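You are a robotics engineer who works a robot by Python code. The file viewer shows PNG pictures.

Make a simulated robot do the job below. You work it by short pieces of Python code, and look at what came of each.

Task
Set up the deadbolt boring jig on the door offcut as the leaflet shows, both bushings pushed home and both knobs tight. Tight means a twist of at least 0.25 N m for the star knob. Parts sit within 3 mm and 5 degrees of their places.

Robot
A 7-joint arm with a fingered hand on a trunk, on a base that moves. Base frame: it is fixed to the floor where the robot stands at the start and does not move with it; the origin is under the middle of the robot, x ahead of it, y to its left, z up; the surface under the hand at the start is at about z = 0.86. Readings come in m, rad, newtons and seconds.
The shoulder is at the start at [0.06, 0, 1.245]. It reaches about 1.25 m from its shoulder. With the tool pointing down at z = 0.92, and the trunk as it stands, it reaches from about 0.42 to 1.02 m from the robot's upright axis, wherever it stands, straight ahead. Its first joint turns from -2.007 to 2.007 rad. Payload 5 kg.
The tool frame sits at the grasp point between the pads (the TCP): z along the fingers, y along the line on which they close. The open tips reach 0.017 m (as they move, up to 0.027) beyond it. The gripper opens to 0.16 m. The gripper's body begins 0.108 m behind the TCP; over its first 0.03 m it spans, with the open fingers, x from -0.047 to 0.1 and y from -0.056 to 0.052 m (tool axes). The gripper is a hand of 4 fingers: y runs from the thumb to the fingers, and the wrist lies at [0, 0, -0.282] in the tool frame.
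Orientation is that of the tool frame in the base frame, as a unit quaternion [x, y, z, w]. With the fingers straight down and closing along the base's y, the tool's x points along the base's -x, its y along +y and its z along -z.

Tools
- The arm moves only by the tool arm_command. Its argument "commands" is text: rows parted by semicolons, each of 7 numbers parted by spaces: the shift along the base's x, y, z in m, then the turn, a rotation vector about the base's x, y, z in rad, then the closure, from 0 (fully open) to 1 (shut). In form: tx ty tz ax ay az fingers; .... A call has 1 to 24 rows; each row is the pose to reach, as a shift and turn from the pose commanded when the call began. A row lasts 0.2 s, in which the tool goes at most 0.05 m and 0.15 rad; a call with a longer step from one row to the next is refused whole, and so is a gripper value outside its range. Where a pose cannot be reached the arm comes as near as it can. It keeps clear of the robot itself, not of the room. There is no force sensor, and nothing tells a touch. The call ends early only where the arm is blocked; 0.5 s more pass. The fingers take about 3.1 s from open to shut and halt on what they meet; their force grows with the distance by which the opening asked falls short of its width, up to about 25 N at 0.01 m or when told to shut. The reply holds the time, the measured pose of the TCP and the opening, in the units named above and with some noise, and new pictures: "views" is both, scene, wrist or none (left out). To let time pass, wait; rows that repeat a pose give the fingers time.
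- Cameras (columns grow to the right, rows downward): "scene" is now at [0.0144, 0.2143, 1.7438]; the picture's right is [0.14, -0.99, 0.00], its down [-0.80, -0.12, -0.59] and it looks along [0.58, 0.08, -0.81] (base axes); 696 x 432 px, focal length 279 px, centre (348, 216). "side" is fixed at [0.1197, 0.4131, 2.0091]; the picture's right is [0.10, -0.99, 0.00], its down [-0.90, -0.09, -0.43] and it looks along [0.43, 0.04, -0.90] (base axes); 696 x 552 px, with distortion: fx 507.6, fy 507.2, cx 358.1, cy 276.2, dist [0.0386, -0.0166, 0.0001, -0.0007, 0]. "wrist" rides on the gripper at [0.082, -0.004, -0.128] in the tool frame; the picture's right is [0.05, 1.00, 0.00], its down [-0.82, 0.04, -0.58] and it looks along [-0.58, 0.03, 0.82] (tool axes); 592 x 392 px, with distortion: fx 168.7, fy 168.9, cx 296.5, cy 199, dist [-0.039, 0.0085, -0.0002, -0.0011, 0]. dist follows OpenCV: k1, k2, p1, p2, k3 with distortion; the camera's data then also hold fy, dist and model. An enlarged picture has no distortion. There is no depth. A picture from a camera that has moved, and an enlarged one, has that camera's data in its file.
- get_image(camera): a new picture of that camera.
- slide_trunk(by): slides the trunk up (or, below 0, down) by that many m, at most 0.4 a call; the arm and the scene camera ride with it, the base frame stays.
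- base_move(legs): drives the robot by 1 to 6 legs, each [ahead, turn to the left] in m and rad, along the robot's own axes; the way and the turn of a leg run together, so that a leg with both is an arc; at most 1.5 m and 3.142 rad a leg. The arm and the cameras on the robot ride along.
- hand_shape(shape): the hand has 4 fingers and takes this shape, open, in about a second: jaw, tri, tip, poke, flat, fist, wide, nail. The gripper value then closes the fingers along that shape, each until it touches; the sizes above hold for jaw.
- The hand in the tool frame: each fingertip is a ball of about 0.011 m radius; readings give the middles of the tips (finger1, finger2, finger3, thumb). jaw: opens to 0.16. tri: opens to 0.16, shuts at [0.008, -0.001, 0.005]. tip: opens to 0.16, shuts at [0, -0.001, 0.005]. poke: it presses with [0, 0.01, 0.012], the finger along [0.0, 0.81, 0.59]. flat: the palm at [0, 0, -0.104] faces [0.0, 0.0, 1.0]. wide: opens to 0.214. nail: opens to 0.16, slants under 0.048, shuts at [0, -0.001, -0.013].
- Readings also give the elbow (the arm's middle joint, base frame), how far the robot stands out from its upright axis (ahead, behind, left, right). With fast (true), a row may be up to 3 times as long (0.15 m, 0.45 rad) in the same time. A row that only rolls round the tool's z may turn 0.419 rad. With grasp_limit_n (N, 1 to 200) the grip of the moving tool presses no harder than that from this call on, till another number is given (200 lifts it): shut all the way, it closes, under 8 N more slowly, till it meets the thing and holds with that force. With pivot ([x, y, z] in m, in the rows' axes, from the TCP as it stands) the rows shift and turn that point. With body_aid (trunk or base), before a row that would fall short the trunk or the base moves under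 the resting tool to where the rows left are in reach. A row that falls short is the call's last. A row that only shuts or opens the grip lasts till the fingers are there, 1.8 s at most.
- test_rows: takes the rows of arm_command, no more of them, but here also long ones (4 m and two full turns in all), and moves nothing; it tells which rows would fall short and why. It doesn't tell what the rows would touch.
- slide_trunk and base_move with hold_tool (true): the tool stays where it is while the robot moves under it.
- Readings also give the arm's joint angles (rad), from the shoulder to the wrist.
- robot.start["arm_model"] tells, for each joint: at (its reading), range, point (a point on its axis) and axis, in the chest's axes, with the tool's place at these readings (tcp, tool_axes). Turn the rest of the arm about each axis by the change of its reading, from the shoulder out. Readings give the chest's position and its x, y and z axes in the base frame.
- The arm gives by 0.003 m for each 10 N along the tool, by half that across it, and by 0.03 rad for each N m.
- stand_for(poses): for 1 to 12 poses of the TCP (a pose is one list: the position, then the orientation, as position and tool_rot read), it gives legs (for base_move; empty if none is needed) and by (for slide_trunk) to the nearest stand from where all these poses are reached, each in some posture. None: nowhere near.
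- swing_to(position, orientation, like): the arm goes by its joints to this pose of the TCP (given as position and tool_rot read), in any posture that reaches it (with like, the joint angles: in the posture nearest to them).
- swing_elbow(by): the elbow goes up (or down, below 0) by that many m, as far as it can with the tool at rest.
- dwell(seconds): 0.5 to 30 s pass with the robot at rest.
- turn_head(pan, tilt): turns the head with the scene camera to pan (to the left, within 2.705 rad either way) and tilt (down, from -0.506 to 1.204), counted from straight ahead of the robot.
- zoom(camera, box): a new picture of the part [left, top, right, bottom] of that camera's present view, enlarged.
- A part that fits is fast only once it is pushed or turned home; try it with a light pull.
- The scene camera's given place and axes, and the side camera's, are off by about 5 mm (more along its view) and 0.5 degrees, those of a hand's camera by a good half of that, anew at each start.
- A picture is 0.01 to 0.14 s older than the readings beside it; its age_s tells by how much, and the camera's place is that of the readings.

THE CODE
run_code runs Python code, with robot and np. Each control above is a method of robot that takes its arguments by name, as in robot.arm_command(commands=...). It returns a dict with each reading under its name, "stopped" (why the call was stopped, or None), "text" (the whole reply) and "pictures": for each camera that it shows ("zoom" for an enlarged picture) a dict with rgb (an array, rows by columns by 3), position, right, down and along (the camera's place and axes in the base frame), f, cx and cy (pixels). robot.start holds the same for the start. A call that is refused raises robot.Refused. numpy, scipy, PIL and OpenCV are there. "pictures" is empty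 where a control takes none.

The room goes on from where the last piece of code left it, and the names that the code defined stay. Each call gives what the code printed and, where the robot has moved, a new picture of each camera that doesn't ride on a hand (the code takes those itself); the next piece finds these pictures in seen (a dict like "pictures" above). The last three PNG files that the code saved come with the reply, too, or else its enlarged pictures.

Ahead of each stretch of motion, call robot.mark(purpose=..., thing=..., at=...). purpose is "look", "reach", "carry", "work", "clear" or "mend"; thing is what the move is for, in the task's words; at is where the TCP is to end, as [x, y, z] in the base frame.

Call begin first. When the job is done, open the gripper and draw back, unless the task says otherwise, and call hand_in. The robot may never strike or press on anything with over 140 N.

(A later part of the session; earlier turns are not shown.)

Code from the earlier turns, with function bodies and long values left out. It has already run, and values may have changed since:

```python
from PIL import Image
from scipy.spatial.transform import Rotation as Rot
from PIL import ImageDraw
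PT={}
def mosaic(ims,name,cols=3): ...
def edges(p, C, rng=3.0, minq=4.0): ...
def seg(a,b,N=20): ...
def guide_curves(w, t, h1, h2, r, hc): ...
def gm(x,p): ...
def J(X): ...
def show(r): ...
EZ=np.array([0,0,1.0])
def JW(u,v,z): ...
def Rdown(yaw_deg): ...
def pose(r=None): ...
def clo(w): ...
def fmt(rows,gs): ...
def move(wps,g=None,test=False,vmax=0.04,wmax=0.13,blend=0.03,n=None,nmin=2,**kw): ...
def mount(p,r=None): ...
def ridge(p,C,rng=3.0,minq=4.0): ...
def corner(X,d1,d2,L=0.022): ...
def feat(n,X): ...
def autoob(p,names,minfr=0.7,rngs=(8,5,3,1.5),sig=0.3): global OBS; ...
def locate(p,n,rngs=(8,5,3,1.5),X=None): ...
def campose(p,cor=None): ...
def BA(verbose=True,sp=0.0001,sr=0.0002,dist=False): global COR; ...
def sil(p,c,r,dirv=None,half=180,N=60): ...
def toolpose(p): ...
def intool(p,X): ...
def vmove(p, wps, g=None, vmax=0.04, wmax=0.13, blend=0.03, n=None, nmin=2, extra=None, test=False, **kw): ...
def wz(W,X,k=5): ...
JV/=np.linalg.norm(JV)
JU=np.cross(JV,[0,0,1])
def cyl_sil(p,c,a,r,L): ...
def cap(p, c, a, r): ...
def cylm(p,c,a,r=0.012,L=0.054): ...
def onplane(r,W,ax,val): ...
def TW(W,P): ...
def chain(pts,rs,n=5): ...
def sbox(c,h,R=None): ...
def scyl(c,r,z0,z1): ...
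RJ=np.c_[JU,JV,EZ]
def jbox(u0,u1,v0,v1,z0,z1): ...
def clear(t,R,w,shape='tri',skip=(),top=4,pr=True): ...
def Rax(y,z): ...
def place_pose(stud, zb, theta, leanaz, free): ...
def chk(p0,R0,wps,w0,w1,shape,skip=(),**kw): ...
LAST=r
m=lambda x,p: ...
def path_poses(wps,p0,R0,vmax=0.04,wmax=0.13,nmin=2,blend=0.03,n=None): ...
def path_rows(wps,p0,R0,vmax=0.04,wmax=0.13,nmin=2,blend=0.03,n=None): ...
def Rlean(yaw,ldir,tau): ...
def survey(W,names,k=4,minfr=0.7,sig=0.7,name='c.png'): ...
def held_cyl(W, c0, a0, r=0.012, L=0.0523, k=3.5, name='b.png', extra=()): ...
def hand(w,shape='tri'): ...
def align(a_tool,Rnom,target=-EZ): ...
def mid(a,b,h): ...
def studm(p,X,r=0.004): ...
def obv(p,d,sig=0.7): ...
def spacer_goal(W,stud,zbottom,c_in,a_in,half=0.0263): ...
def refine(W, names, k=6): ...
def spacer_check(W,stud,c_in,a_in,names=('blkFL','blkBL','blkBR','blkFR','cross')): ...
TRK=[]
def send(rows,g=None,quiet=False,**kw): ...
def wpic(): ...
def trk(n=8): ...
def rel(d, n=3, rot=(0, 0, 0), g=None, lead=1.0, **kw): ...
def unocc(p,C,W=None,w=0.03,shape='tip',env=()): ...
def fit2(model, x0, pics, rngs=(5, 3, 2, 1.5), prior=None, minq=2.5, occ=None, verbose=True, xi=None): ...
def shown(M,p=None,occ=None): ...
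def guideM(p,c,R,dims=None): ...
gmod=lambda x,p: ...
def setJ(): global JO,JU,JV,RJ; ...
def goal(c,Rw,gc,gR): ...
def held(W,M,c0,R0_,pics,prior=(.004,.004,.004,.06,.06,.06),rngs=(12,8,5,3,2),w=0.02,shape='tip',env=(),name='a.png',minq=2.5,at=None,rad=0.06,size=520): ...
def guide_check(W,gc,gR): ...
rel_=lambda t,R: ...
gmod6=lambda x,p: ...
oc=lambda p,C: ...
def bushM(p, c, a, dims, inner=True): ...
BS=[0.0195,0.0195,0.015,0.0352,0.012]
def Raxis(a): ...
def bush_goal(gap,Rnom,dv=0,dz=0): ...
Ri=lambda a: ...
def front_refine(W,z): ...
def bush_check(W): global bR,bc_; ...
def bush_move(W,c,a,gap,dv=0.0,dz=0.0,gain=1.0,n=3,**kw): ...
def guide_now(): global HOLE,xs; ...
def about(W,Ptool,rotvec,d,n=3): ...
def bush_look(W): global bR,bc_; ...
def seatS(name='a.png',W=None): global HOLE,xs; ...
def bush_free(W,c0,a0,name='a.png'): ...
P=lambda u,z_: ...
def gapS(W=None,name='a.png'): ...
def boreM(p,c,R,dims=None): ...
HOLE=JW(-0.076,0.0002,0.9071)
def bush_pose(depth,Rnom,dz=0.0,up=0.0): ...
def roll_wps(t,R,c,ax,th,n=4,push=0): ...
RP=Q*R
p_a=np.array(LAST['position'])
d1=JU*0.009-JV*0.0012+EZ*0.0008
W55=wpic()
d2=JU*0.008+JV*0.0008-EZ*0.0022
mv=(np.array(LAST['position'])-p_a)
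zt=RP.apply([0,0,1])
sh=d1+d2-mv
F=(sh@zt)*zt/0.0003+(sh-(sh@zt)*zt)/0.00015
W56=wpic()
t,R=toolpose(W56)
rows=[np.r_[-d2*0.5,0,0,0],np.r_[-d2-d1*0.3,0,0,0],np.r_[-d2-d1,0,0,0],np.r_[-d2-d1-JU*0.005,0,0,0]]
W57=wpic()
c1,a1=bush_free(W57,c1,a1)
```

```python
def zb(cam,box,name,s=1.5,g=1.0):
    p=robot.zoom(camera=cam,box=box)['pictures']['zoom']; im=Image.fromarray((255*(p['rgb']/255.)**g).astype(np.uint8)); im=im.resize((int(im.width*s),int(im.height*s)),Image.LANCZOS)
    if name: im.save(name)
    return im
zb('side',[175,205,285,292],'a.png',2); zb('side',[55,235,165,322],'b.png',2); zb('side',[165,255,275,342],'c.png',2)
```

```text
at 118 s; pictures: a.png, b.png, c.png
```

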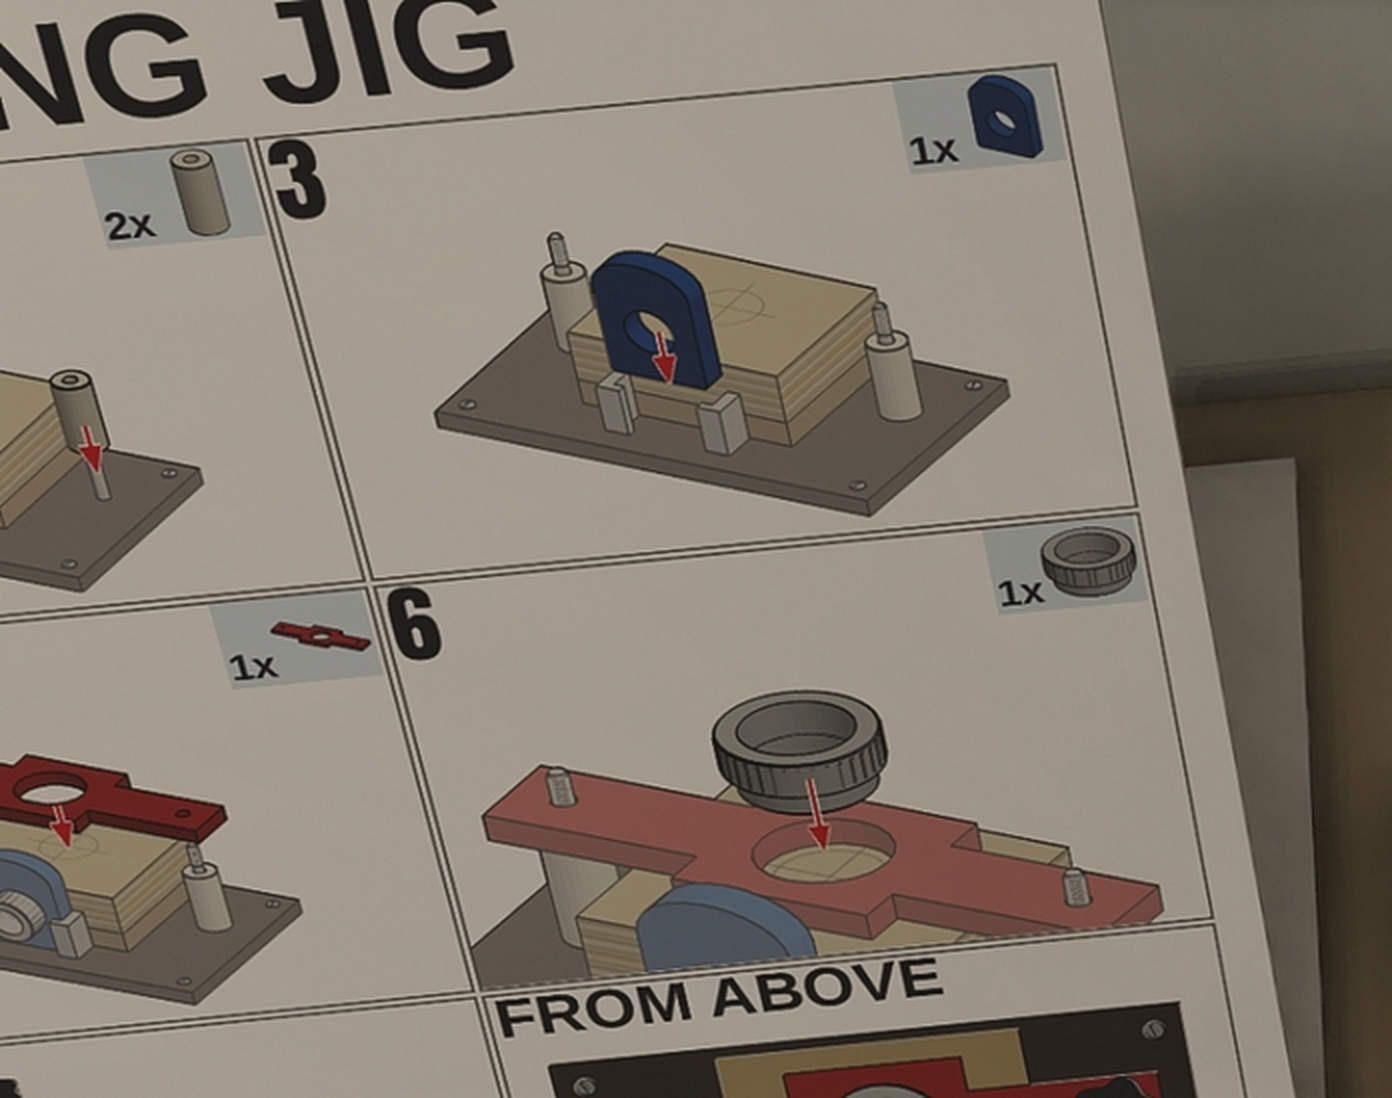

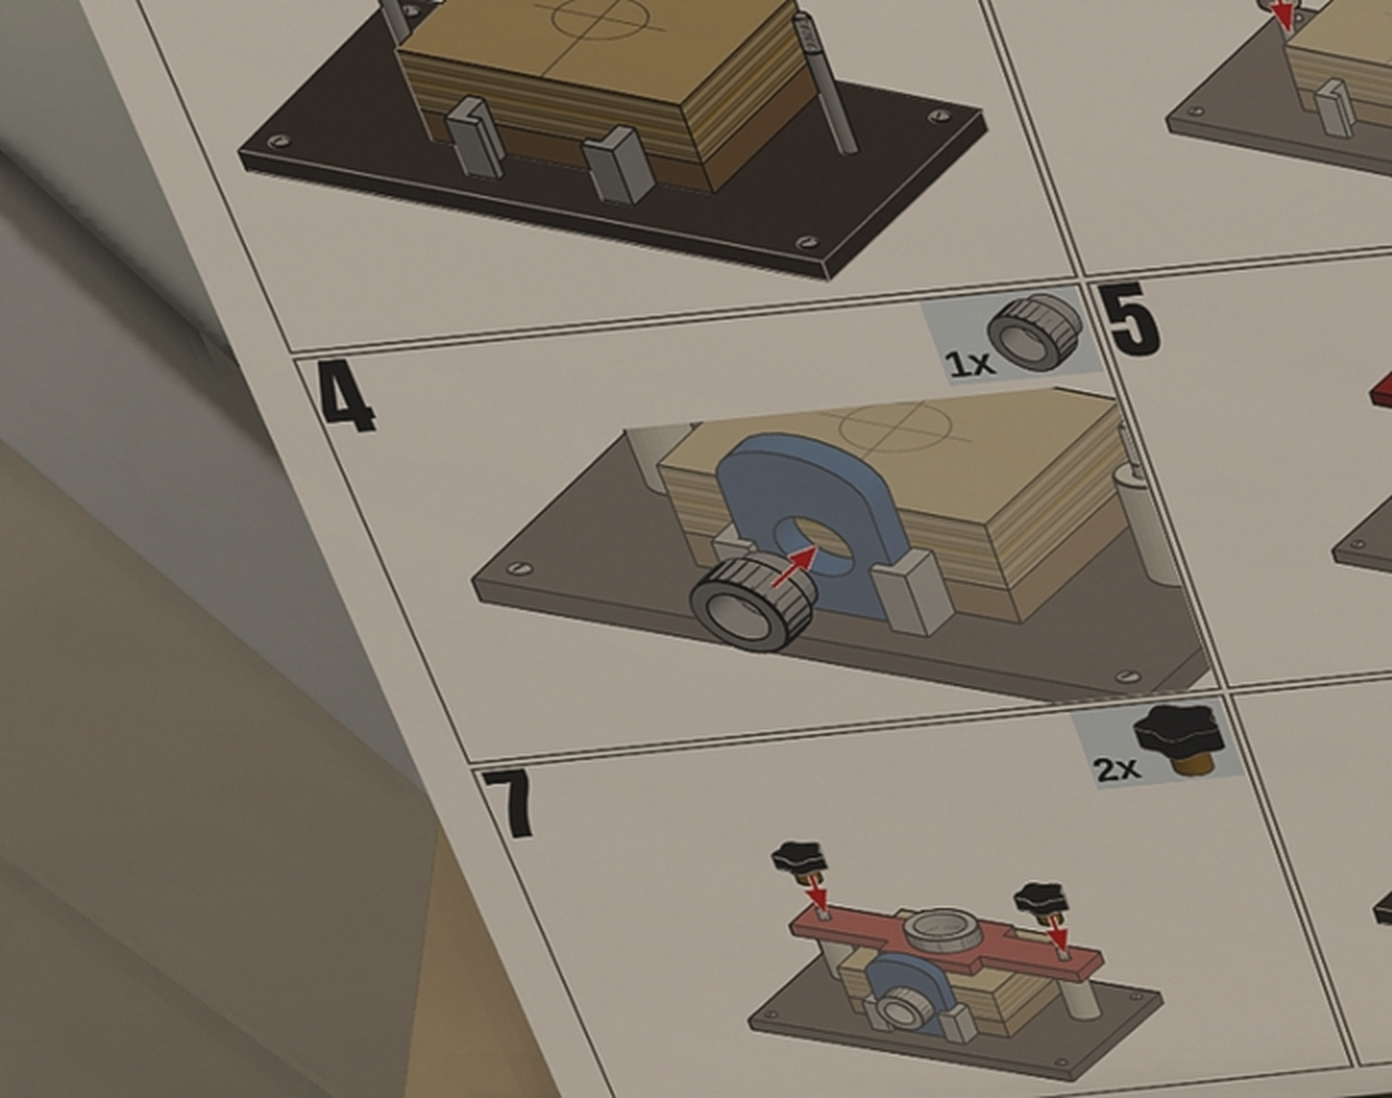

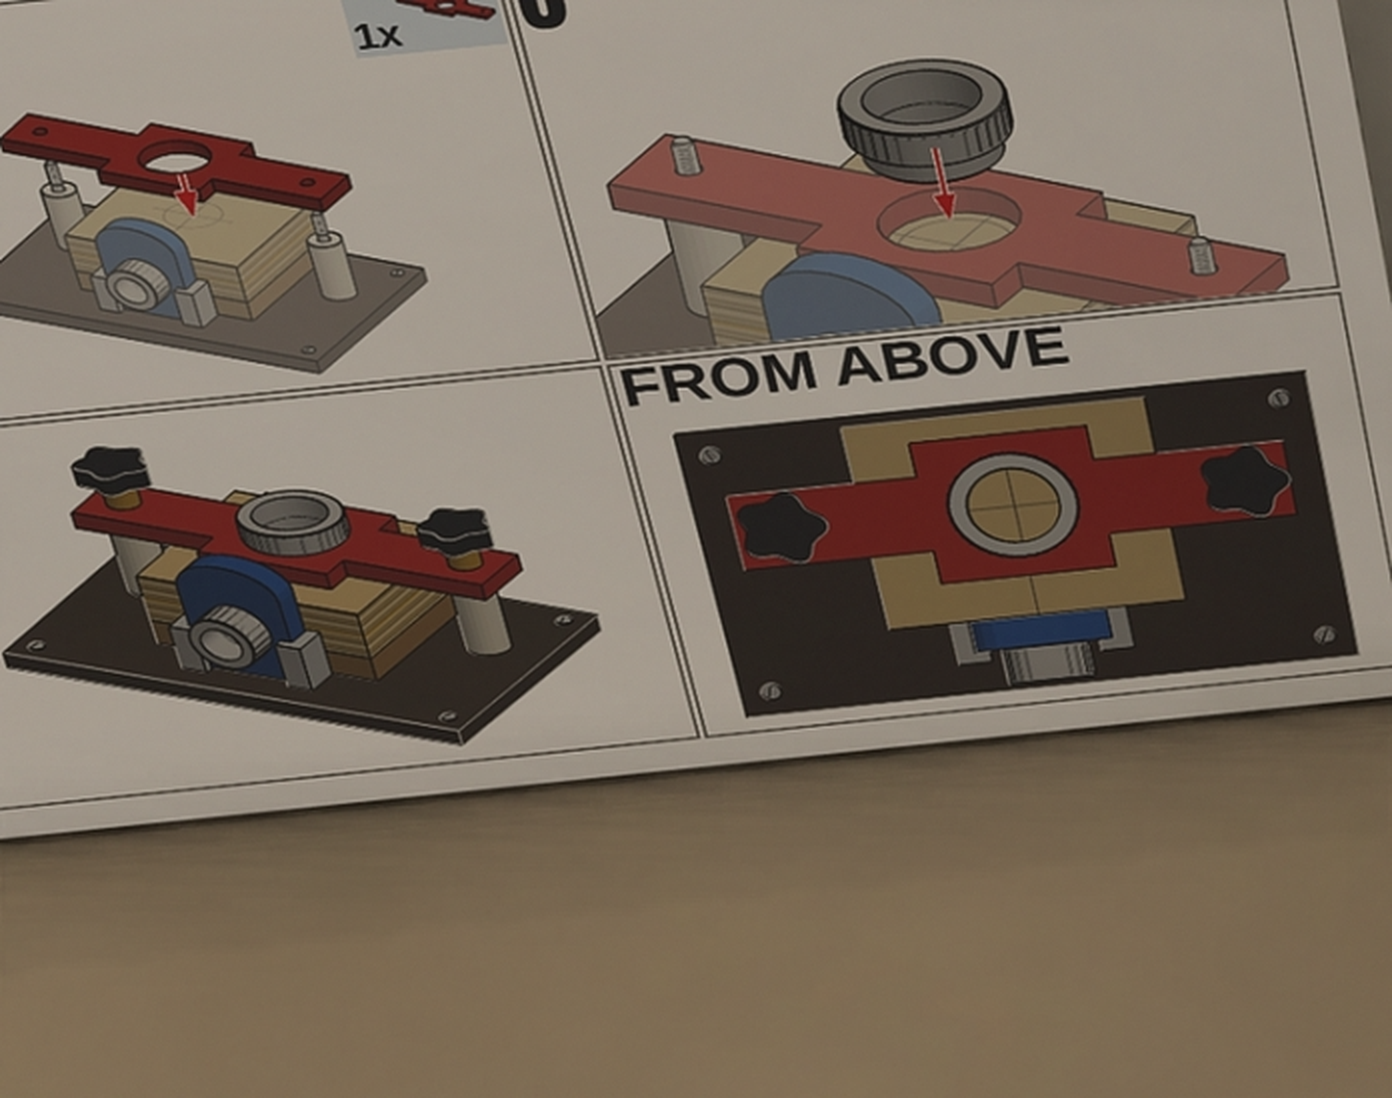

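```python
c1,a1=bush_free(W57,JW(-0.1005,0.002,0.9035),JU*0.99+EZ*0.13,'c.png')
names=[k for k,v in globals().items() if isinstance(v,dict) and 'rgb' in v]
print(names); print(len(TRK), PT.keys())
p=robot.start['pictures']; print(p.keys())
im=Image.fromarray(p['side']['rgb'][190:360,260:600]).resize((1700,850),Image.LANCZOS); im.save('a.png')
import os; print(sorted(os.listdir('.')))
```

```text
fit [-0.0002  0.0013  0.0005  0.0069 -0.0183 -0.0914] n [54, 203] med 0.15
face [-0.1004  0.0034  0.904 ] axis [ 0.9846 -0.0908  0.1491]
['p', 'Zb_side', 'Zb_scene', 'Zp1_side', 'Zp2_side', 'Zp_scene', 'W0', 'Zb_w', 'Zp_w', 'S0', 'C0', 'Gs', 'Gc', 'Gw', 'Ls', 'Lc', 'Lw', 'Ws', 'Wc', 'Hc', 'Hs', 'W1', 'W2', 'Zt', 'W3', 'z', 'zs', 'zc', 'W4', 'z2', 'hs', 'hc', 'hs2', 'hc2', 'W5', 'z6', 'W6', 'W7', 'W8', 'W9', 'W10', 'zA', 'zB', 'zC', 'zz', 'W11', 'W12', 'W13', 'W14', 'W15', 'W16', 'W17', 'W18', 'W19', 'W20', 'W21', 'zp', 'zp2', 'W22', 'W23', 'W24', 'W25', 'W26', 'W27', 'W28', 'W29', 'W30', 'W31', 'W32', 'W33', 'W34', 'W35', 'W36', 'W37', 'W38', 'W39', 'W40', 'W41', 'W42', 'W43', 'W44', 'W45', 'W46', 'W47', 'W48', 'W49', 'W50', 'W51', 'W52', 'W53', 'W54', 'W55', 'W56', 'W57']
44 dict_keys(['blkBL', 'blkBR', 'blkFL', 'blkFR', 'bushL', 'bushS', 'cross', 'hole1', 'hole2', 'mid', 'pLbo', 'pLfo', 'pLli', 'pRbo', 'pRfo', 'pRli', 'scrBR', 'scrFL', 'scrFR', 'sp1', 'sp2', 'studL', 'studR', 'tabBR', 'tabFR', 'holeC', 'sp1_old', 'knob1', 'knob2'])
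dict_keys(['scene', 'wrist', 'side'])
['.link', '.mark', '.new', '.shown', 'a.png', 'b.png', 'c.png', 'g.png', 'now.json', 'pics', 'printed.txt']
at 118 s; pictures: c.png, a.png
```

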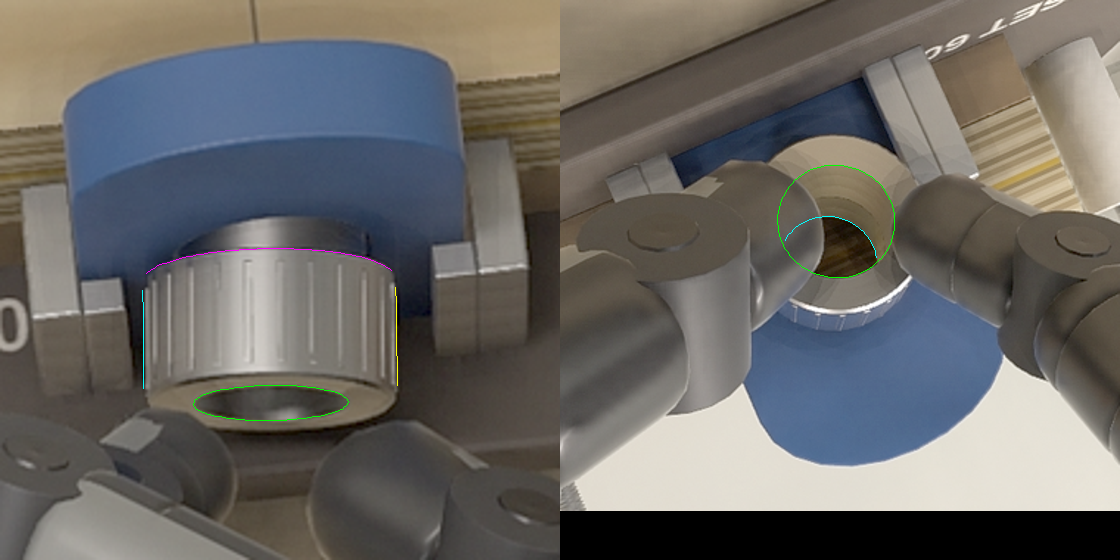

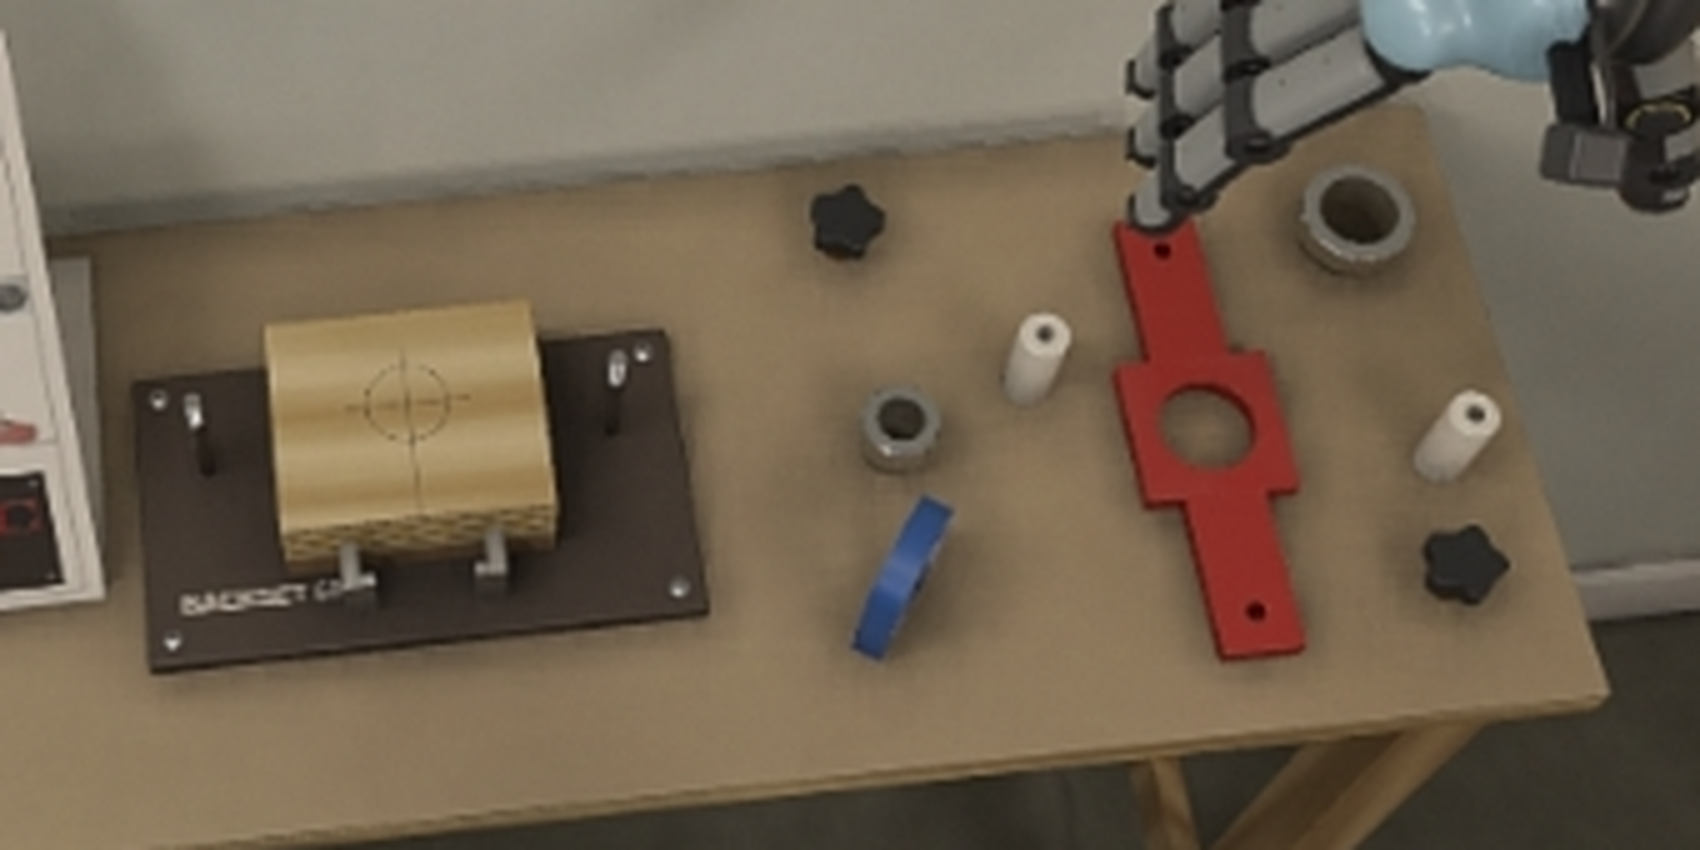

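```python
ims=[]
for k in ['Gs','Gc','Gw','Hs','Hc','zp']:
    p=globals()[k]; im=Image.fromarray(p['rgb']).resize((620,int(620*p['rgb'].shape[0]/p['rgb'].shape[1]))); ImageDraw.Draw(im).text((5,5),k,fill=(255,0,0)); ims.append(im)
mosaic(ims,'a.png',3)
ims=[]
for i in range(19,49):
    p=globals()['W%d'%i]; im=Image.fromarray(p['rgb'][110:290,206:386]).resize((310,310),Image.LANCZOS); ImageDraw.Draw(im).text((5,5),'W%d'%i,fill=(255,0,0)); ims.append(im)
mosaic(ims,'b.png',6)
```

```text
at 118 s; pictures: a.png, b.png
```

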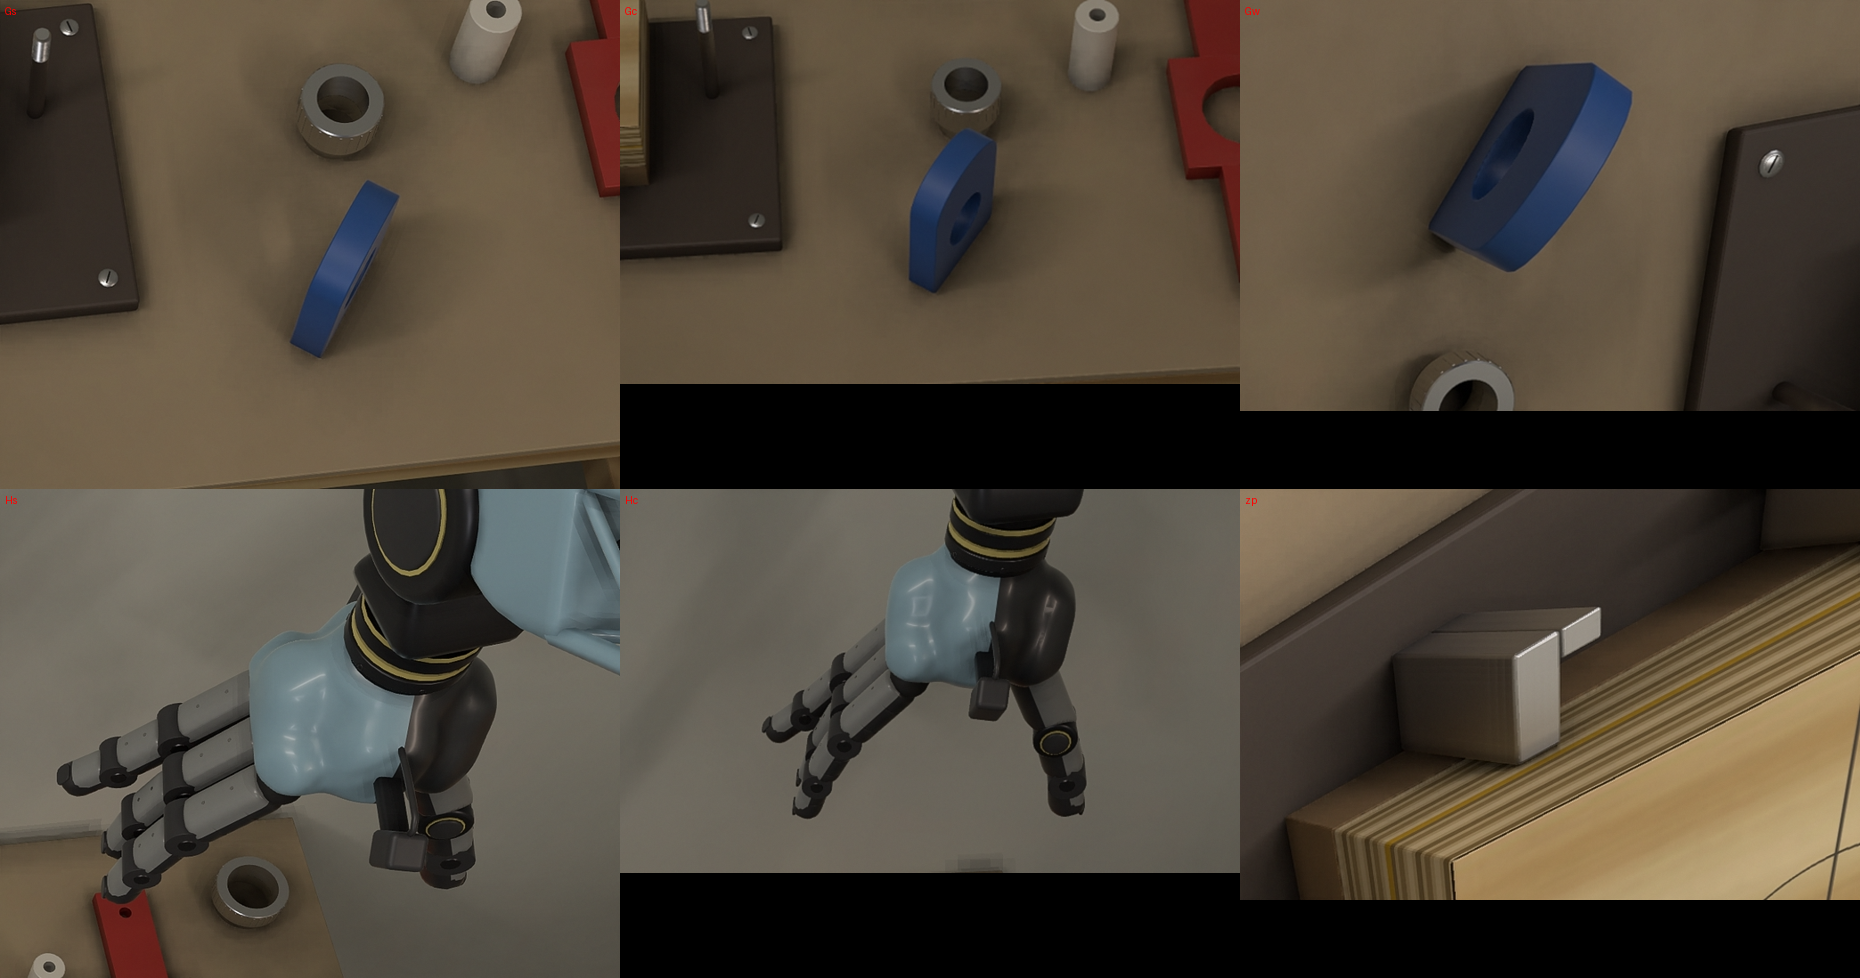

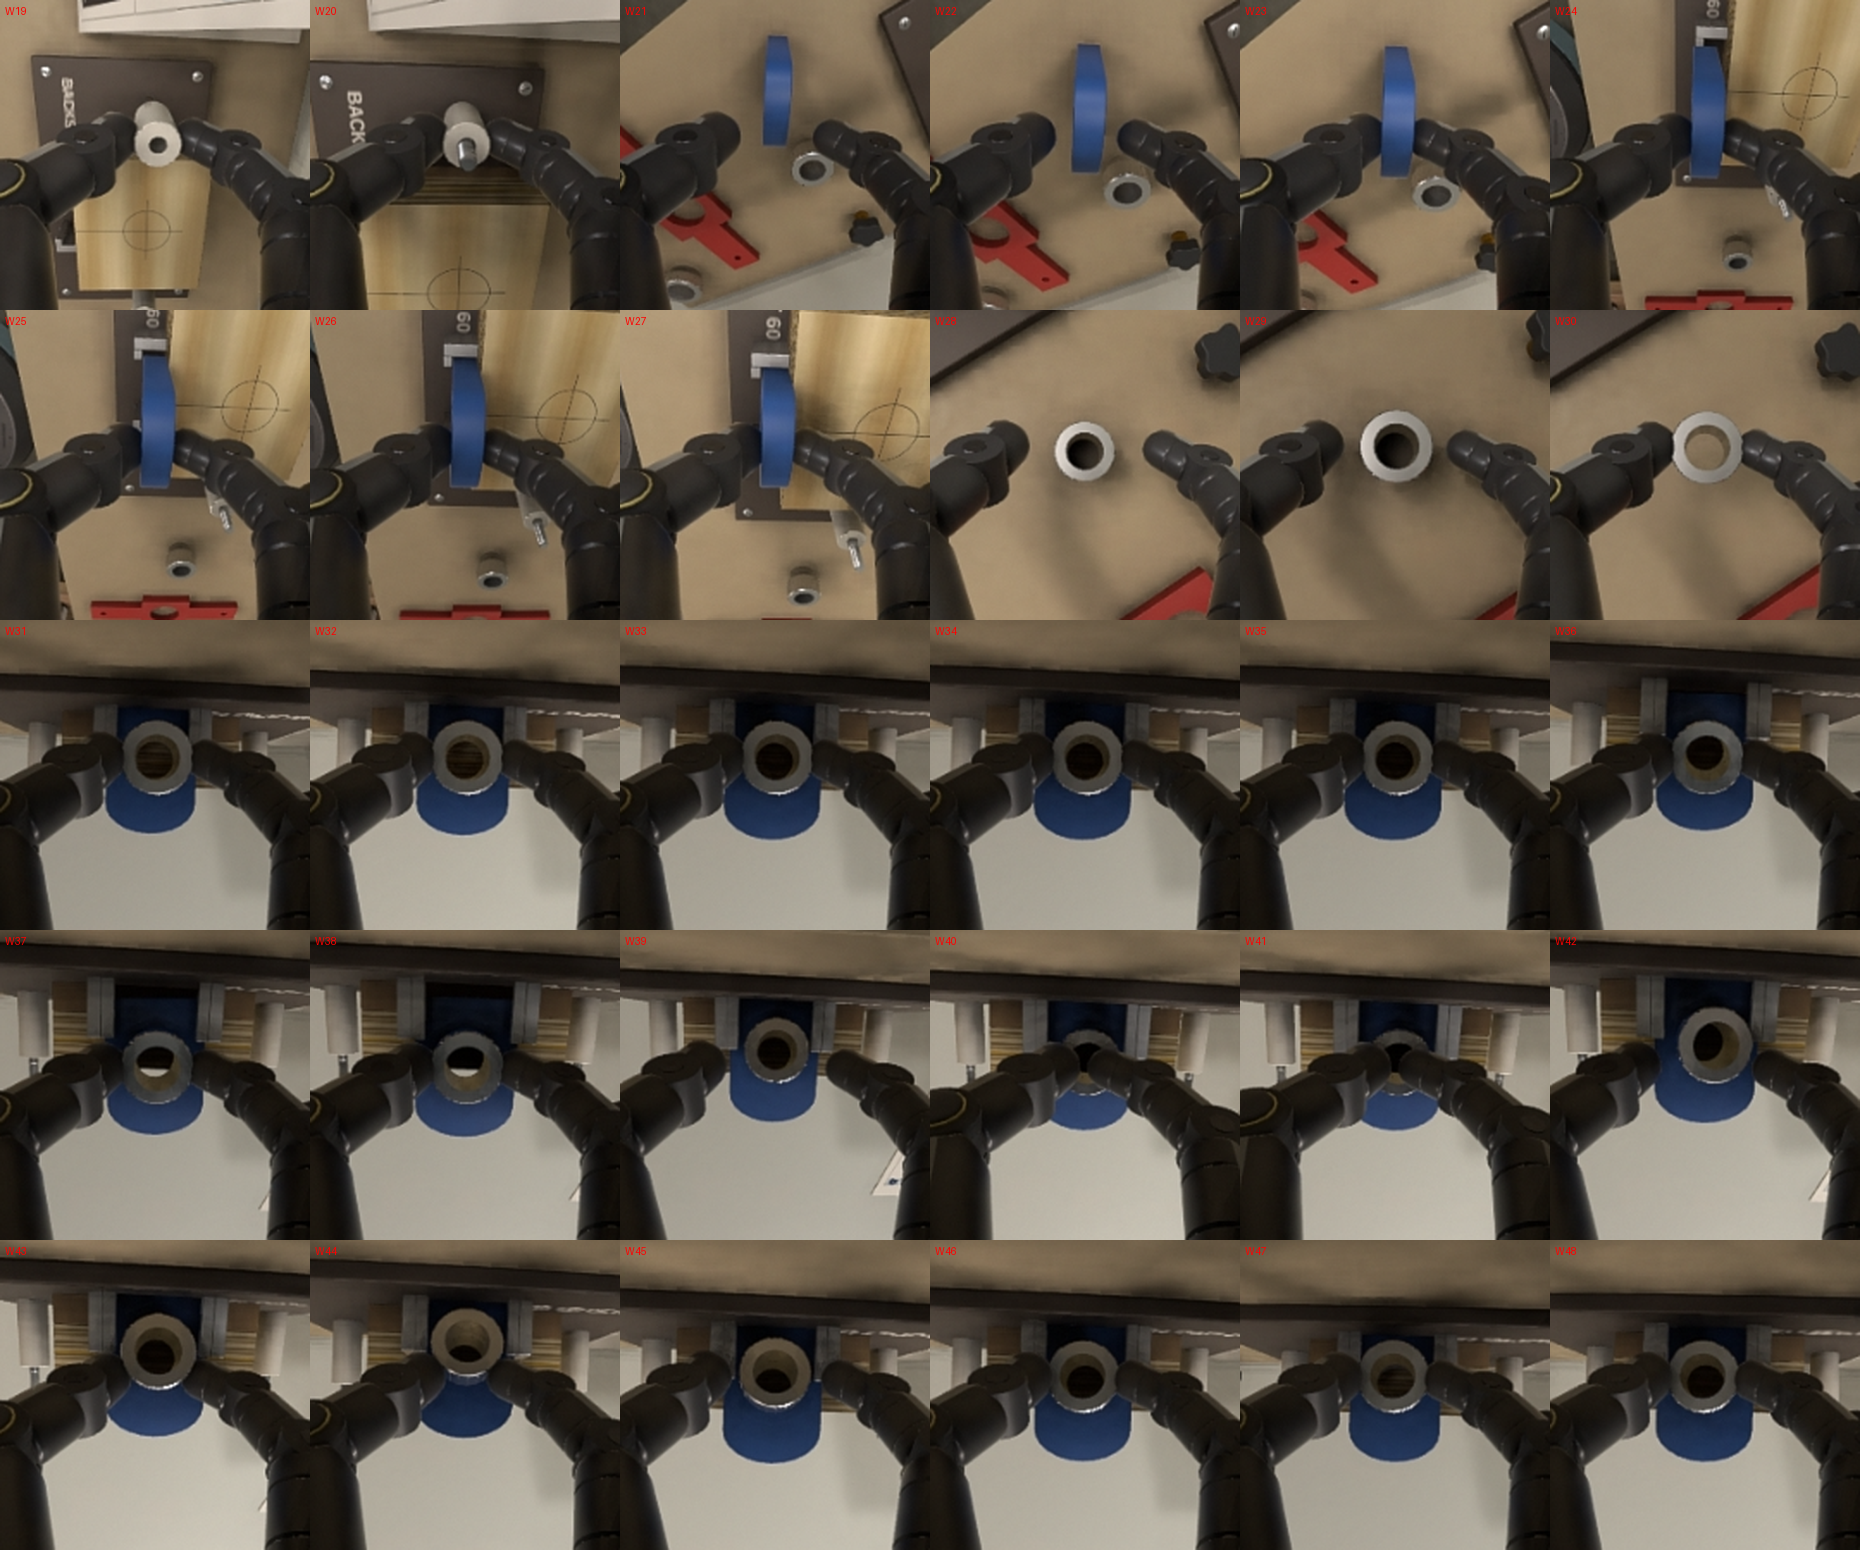

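```python
def Ryz(y,z):
    y=y/np.linalg.norm(y); z=z-(z@y)*y; z/=np.linalg.norm(z); return Rot.from_matrix(np.c_[np.cross(y,z),y,z])
ah=a1-(a1@EZ)*EZ; ah/=np.linalg.norm(ah); yh=np.cross(EZ,ah); upb=np.cross(a1,yh)
al=np.radians(53); RG2=Ryz(yh,ah*np.sin(al)-EZ*np.cos(al))
PCG=np.array([0,-0.0015,0.0048])
pin=c1+a1*0.0057+upb*0.0112; tG=pin-RG2.apply(PCG); print('pinch',J(pin))
tpre=tG-ah*0.026
t,R=toolpose(W57); print((tpre-t)@RJ,np.degrees((RG2*R.inv()).magnitude()))
clear(tG,RG2,0.052,'tip',top=6); clear(tG,RG2,0.034,'tip',top=6)
wps=[(tpre,RG2)]
vmove(W57,wps,g=clo(0.052),n=6,test=True)
robot.mark(purpose='mend',thing='small bushing',at=[float(x) for x in tG])
r=vmove(W57,wps,g=clo(0.052),n=6)
W58=wpic(); c2,a2=bush_free(W58,c1,a1)
t,R=toolpose(W58); print('to go',(tG-t)@RJ,np.degrees((RG2*R.inv()).as_rotvec()@RJ))
```

```text
pinch [-0.0965  0.003   0.9159]
[-0.0053  0.0046  0.0061] 26.76034403559105
[(2.6, 'lipL', 'f2'), (2.6, 'postL', 'f2'), (7.7, 'guide', 'f2'), (8.2, 'lipR', 'th'), (8.2, 'postR', 'th'), (9.3, 'plate', 'f1')]
[(3.0, 'lipL', 'f2'), (3.0, 'postL', 'f2'), (5.2, 'guide', 'f2'), (7.5, 'lipR', 'th'), (8.4, 'postR', 'th'), (9.3, 'plate', 'f1')]
6 every row is in reach
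fingertips at the last pose, as now bent (base frame): [[0.478, 0.603, 0.901], [0.525, 0.502, 0.912], [0.515, 0.606, 0.948], [0.526, 0.468, 0.914]]
{'t': 120.0, 'stopped': None, 'position': [0.5208, 0.4854, 0.9169], 'tool_rot': [-0.057, 0.894, 0.032, 0.443], 'opening': 0.0511, 'joint angles': [-0.895, 0.874, 0.218, 2.142, 1.038, -0.981, -1.815]}
tips [[0.031, 0.1231, -0.0135], [-0.0004, 0.0362, 0.0065], [-0.03, 0.1212, -0.0122], [-0.0012, -0.0386, 0.0044]] chest [0.0005, 0.0006, 1.2443]
fit [ 0.0002 -0.0007 -0.0002  0.001   0.0013 -0.0075] n [129, 187] med 0.26
face [-0.1004  0.0026  0.9038] axis [ 0.9841 -0.0983  0.148 ]
to go [ 0.0267 -0.0005  0.0019] [-0.3026 -0.2392 -0.3522]
at 120 s; pictures: scene, side, a.png
```

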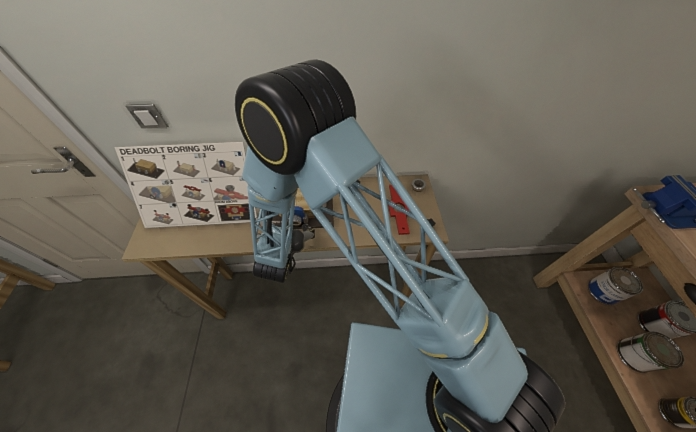

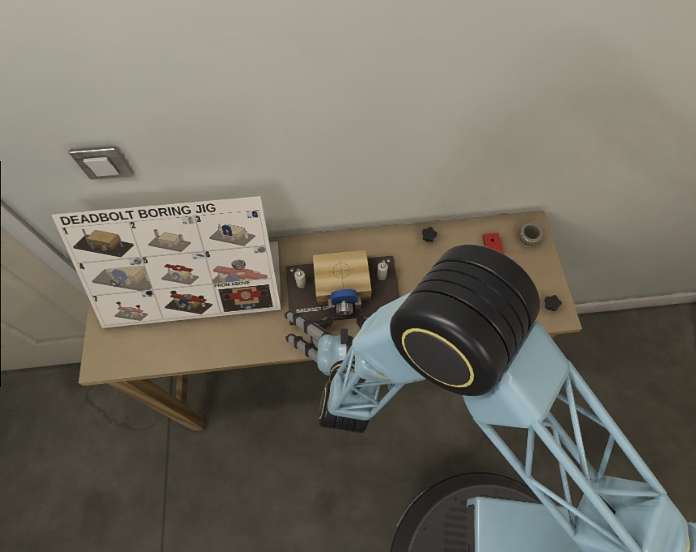

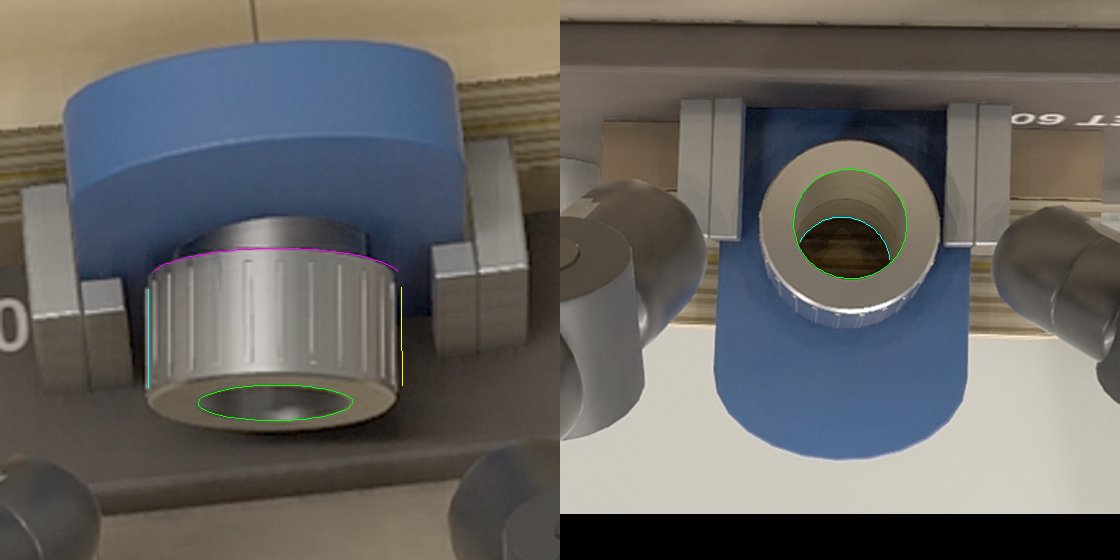

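```python
pin=c2+a2*0.0060+upb*0.0112; tG=pin-RG2.apply(PCG)
r=vmove(W58,[(tG,RG2)],g=clo(0.048),n=4)
W59=wpic(); c3,a3=bush_free(W59,c2,a2)
t,R=toolpose(W59); print('to go',(tG-t)@RJ)
for f in LAST['fingertips']: 
    q=t+R.apply(f); print(J(q), 'in bushing',np.round([(q-c3)@a3,(q-c3)@yh,(q-c3)@upb],4))
```

```text
{'t': 121.2, 'stopped': None, 'position': [0.548, 0.4906, 0.9173], 'tool_rot': [-0.053, 0.893, 0.027, 0.447], 'opening': 0.0471, 'joint angles': [-0.88, 0.885, 0.197, 2.094, 1.04, -0.955, -1.852]}
tips [[0.0298, 0.1226, -0.012], [-0.0007, 0.0342, 0.006], [-0.0297, 0.1179, -0.0084], [-0.0005, -0.0358, 0.0045]] chest [0.0005, 0.0006, 1.2443]
fit [ 0.0001  0.     -0.0003 -0.0003 -0.      0.0017] n [130, 153] med 0.23
face [-0.1003  0.0026  0.9035] axis [ 0.9843 -0.0966  0.148 ]
to go [-0.0013  0.0008  0.0013]
[-0.1141  0.1279  0.9006] in bushing [-0.0261  0.1235  0.0009]
[-0.09    0.0368  0.9143] in bushing [0.0084 0.035  0.0096]
[-0.0762  0.1196  0.9461] in bushing [0.0187 0.1186 0.0402]
[-0.0981 -0.0328  0.9151] in bushing [ 0.0073 -0.035   0.0106]
at 121 s; pictures: scene, side, a.png
```

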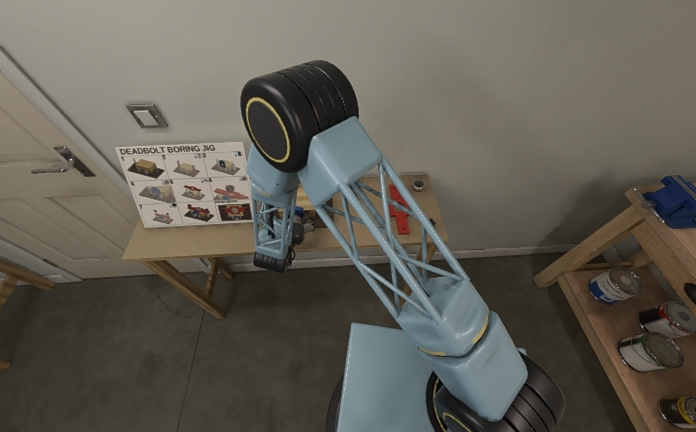

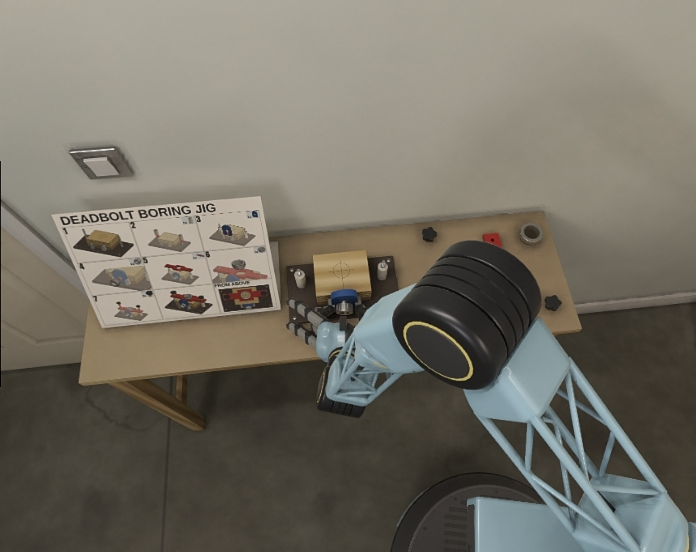

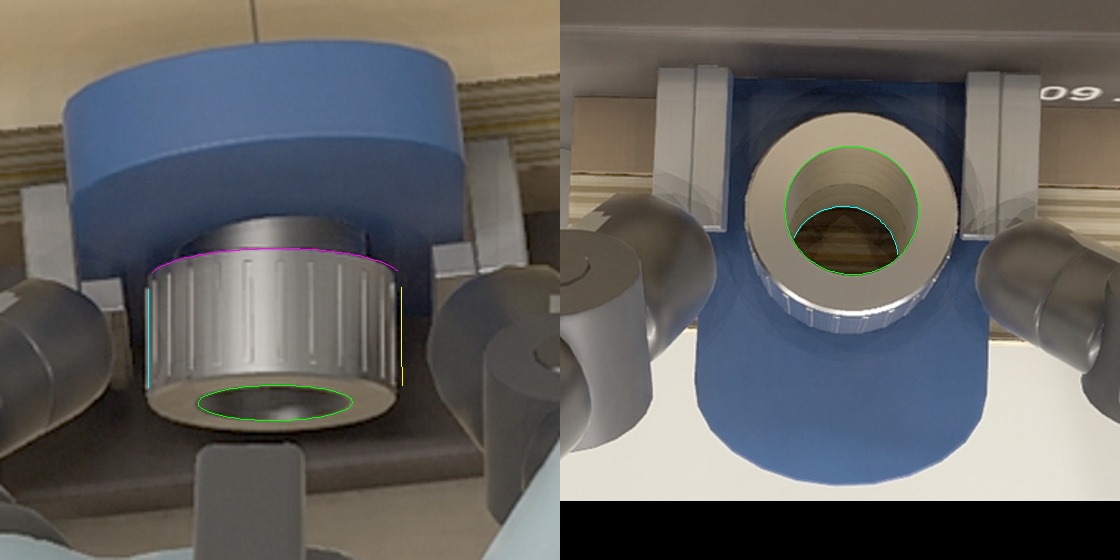

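```python
d=-ah*0.0012+EZ*0.0008
GRIP=clo(0.020)
r=send([np.r_[d,0,0,0],np.r_[d,0,0,0]],[clo(0.044),GRIP],grasp_limit_n=20)
W60=wpic(); c4,a4=bush_free(W60,c3,a3)
t,R=toolpose(W60)
for f in LAST['fingertips']: 
    q=t+R.apply(f); print(J(q), 'in bushing',np.round([(q-c4)@a4,(q-c4)@np.cross(EZ,a4),(q-c4)@np.cross(a4,np.cross(EZ,a4))],4))
bc_=R.inv().apply(c4-t); bR=R.inv()*Raxis(a4); print(bc_)
```

```text
{'t': 122.7, 'stopped': None, 'position': [0.548, 0.4897, 0.9188], 'tool_rot': [-0.053, 0.892, 0.026, 0.448], 'opening': 0.0288, 'joint angles': [-0.881, 0.881, 0.197, 2.096, 1.042, -0.956, -1.855]}
tips [[0.0297, 0.1123, -0.0037], [-0.0001, 0.0225, 0.0052], [-0.0299, 0.1106, -0.0033], [0.0006, -0.0255, 0.003]] chest [0.0004, 0.0005, 1.2444]
fit [-0.0003  0.0001 -0.0006 -0.0005 -0.0235  0.0212] n [127, 131] med 0.18
face [-0.1006  0.0028  0.9029] axis [ 0.9824 -0.0748  0.1709]
[-0.11    0.1178  0.8972] in bushing [-0.0188  0.1123 -0.0025]
[-0.0937  0.0261  0.9161] in bushing [0.0072 0.0234 0.0119]
[-0.0744  0.1129  0.9448] in bushing [0.0247 0.1101 0.0376]
[-0.1004 -0.0214  0.917 ] in bushing [ 0.0043 -0.0238  0.0133]
[ 0.0132 -0.0013  0.0094]
at 123 s; pictures: scene, side, a.png
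```

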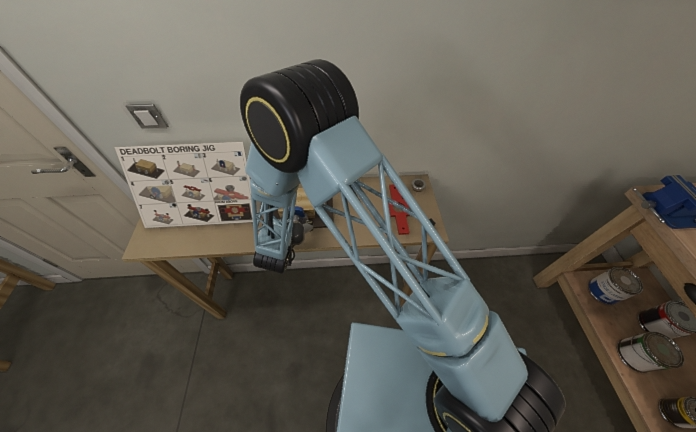

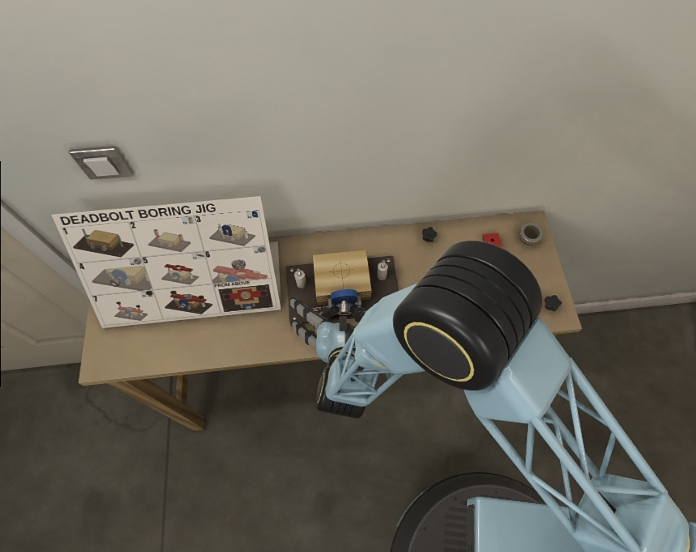

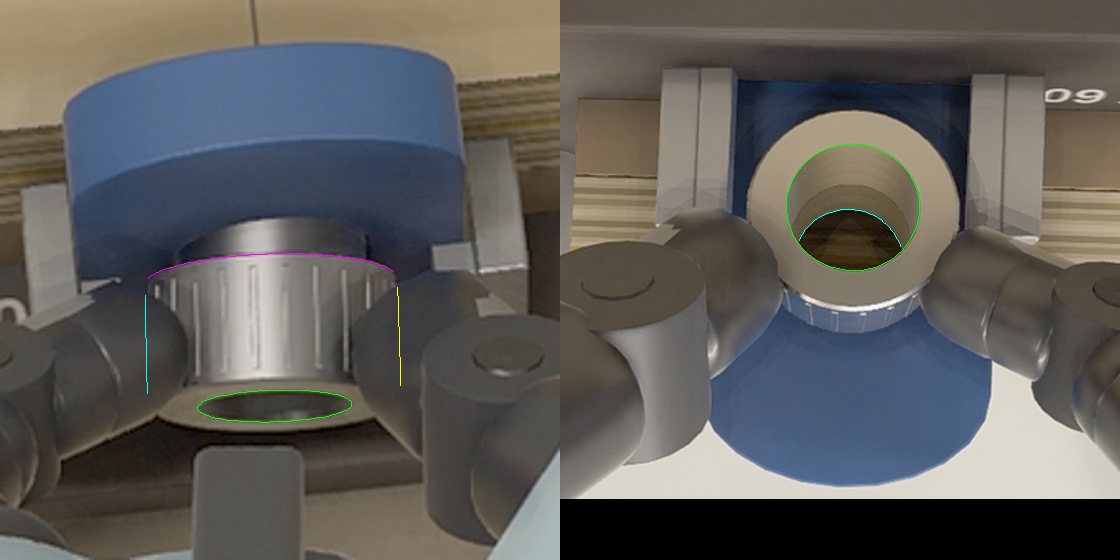

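```python
t,R=toolpose(W60); print('depth now',(J(c4+a4*BS[3])[0]+0.0754)*1000, J(c4+a4*BS[3]),J(HOLE))
t1,R1=bush_pose(0.005,R,dz=0.0); t2,R2=bush_pose(-0.026,R)
print((t1-t)@RJ,(t2-t)@RJ,np.degrees((R2*R.inv()).as_rotvec()@RJ))
Rh=Rot.from_rotvec((R1*R.inv()).as_rotvec()*0.6)*R
th=HOLE+JU*0.008+EZ*0.0003-(Rh*bR).apply([0,0,BS[3]])-Rh.apply(bc_)
GRIP=clo(0.018)
robot.mark(purpose='mend',thing='small bushing',at=[float(x) for x in t2])
r=vmove(W60,[(th,Rh),(t1-JU*0.002,R1),(t2,R2)],n=7,blend=0.002)
W61=wpic(); c,a=bush_look(W61)
t,R=toolpose(W61)
for f in LAST['fingertips']: 
    q=t+R.apply(f); print(J(q), 'in bushing',np.round([(q-c)@a,(q-c)@np.cross(EZ,a),(q-c)@np.cross(a,np.cross(EZ,a))],4))
```

```text
depth now 9.42466733890604 [-0.066   0.0002  0.909 ] [-0.0758 -0.0002  0.9071]
[-0.0027 -0.0029  0.0038] [-0.0337 -0.0029  0.0038] [-0.      9.8483  4.3131]
{'t': 124.7, 'stopped': None, 'position': [0.5133, 0.4793, 0.9217], 'tool_rot': [-0.091, 0.925, 0.031, 0.369], 'opening': 0.0171, 'joint angles': [-0.827, 0.799, 0.243, 2.159, 1.066, -0.78, -1.958]}
tips [[0.0294, 0.121, -0.0107], [-0.0002, 0.0196, 0.0059], [-0.0304, 0.1247, -0.014], [0.0001, -0.0206, 0.004]] chest [0.0002, -0.0005, 1.2458]
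fit [ 0.0152  0.0019  0.0002 -0.0082  0.0489  0.1432] n [55] med 0.23
fit [0.001  0.0006] n [24] med 0.29
[ 0.0021 -0.0025  0.0198] face [-0.1241  0.0026  0.9057] axis [ 0.9885  0.1423 -0.0506] depth -13.856912525461146
[-0.1635  0.1263  0.9079] in bushing [-0.0215  0.1279  0.0012]
[-0.1325  0.0243  0.9171] in bushing [-0.0059  0.0227  0.0111]
[-0.1223  0.1296  0.9514] in bushing [0.0175 0.1253 0.0466]
[-0.1348 -0.0158  0.9186] in bushing [-0.0139 -0.0167  0.0123]
at 125 s; pictures: scene, side, a.png
```

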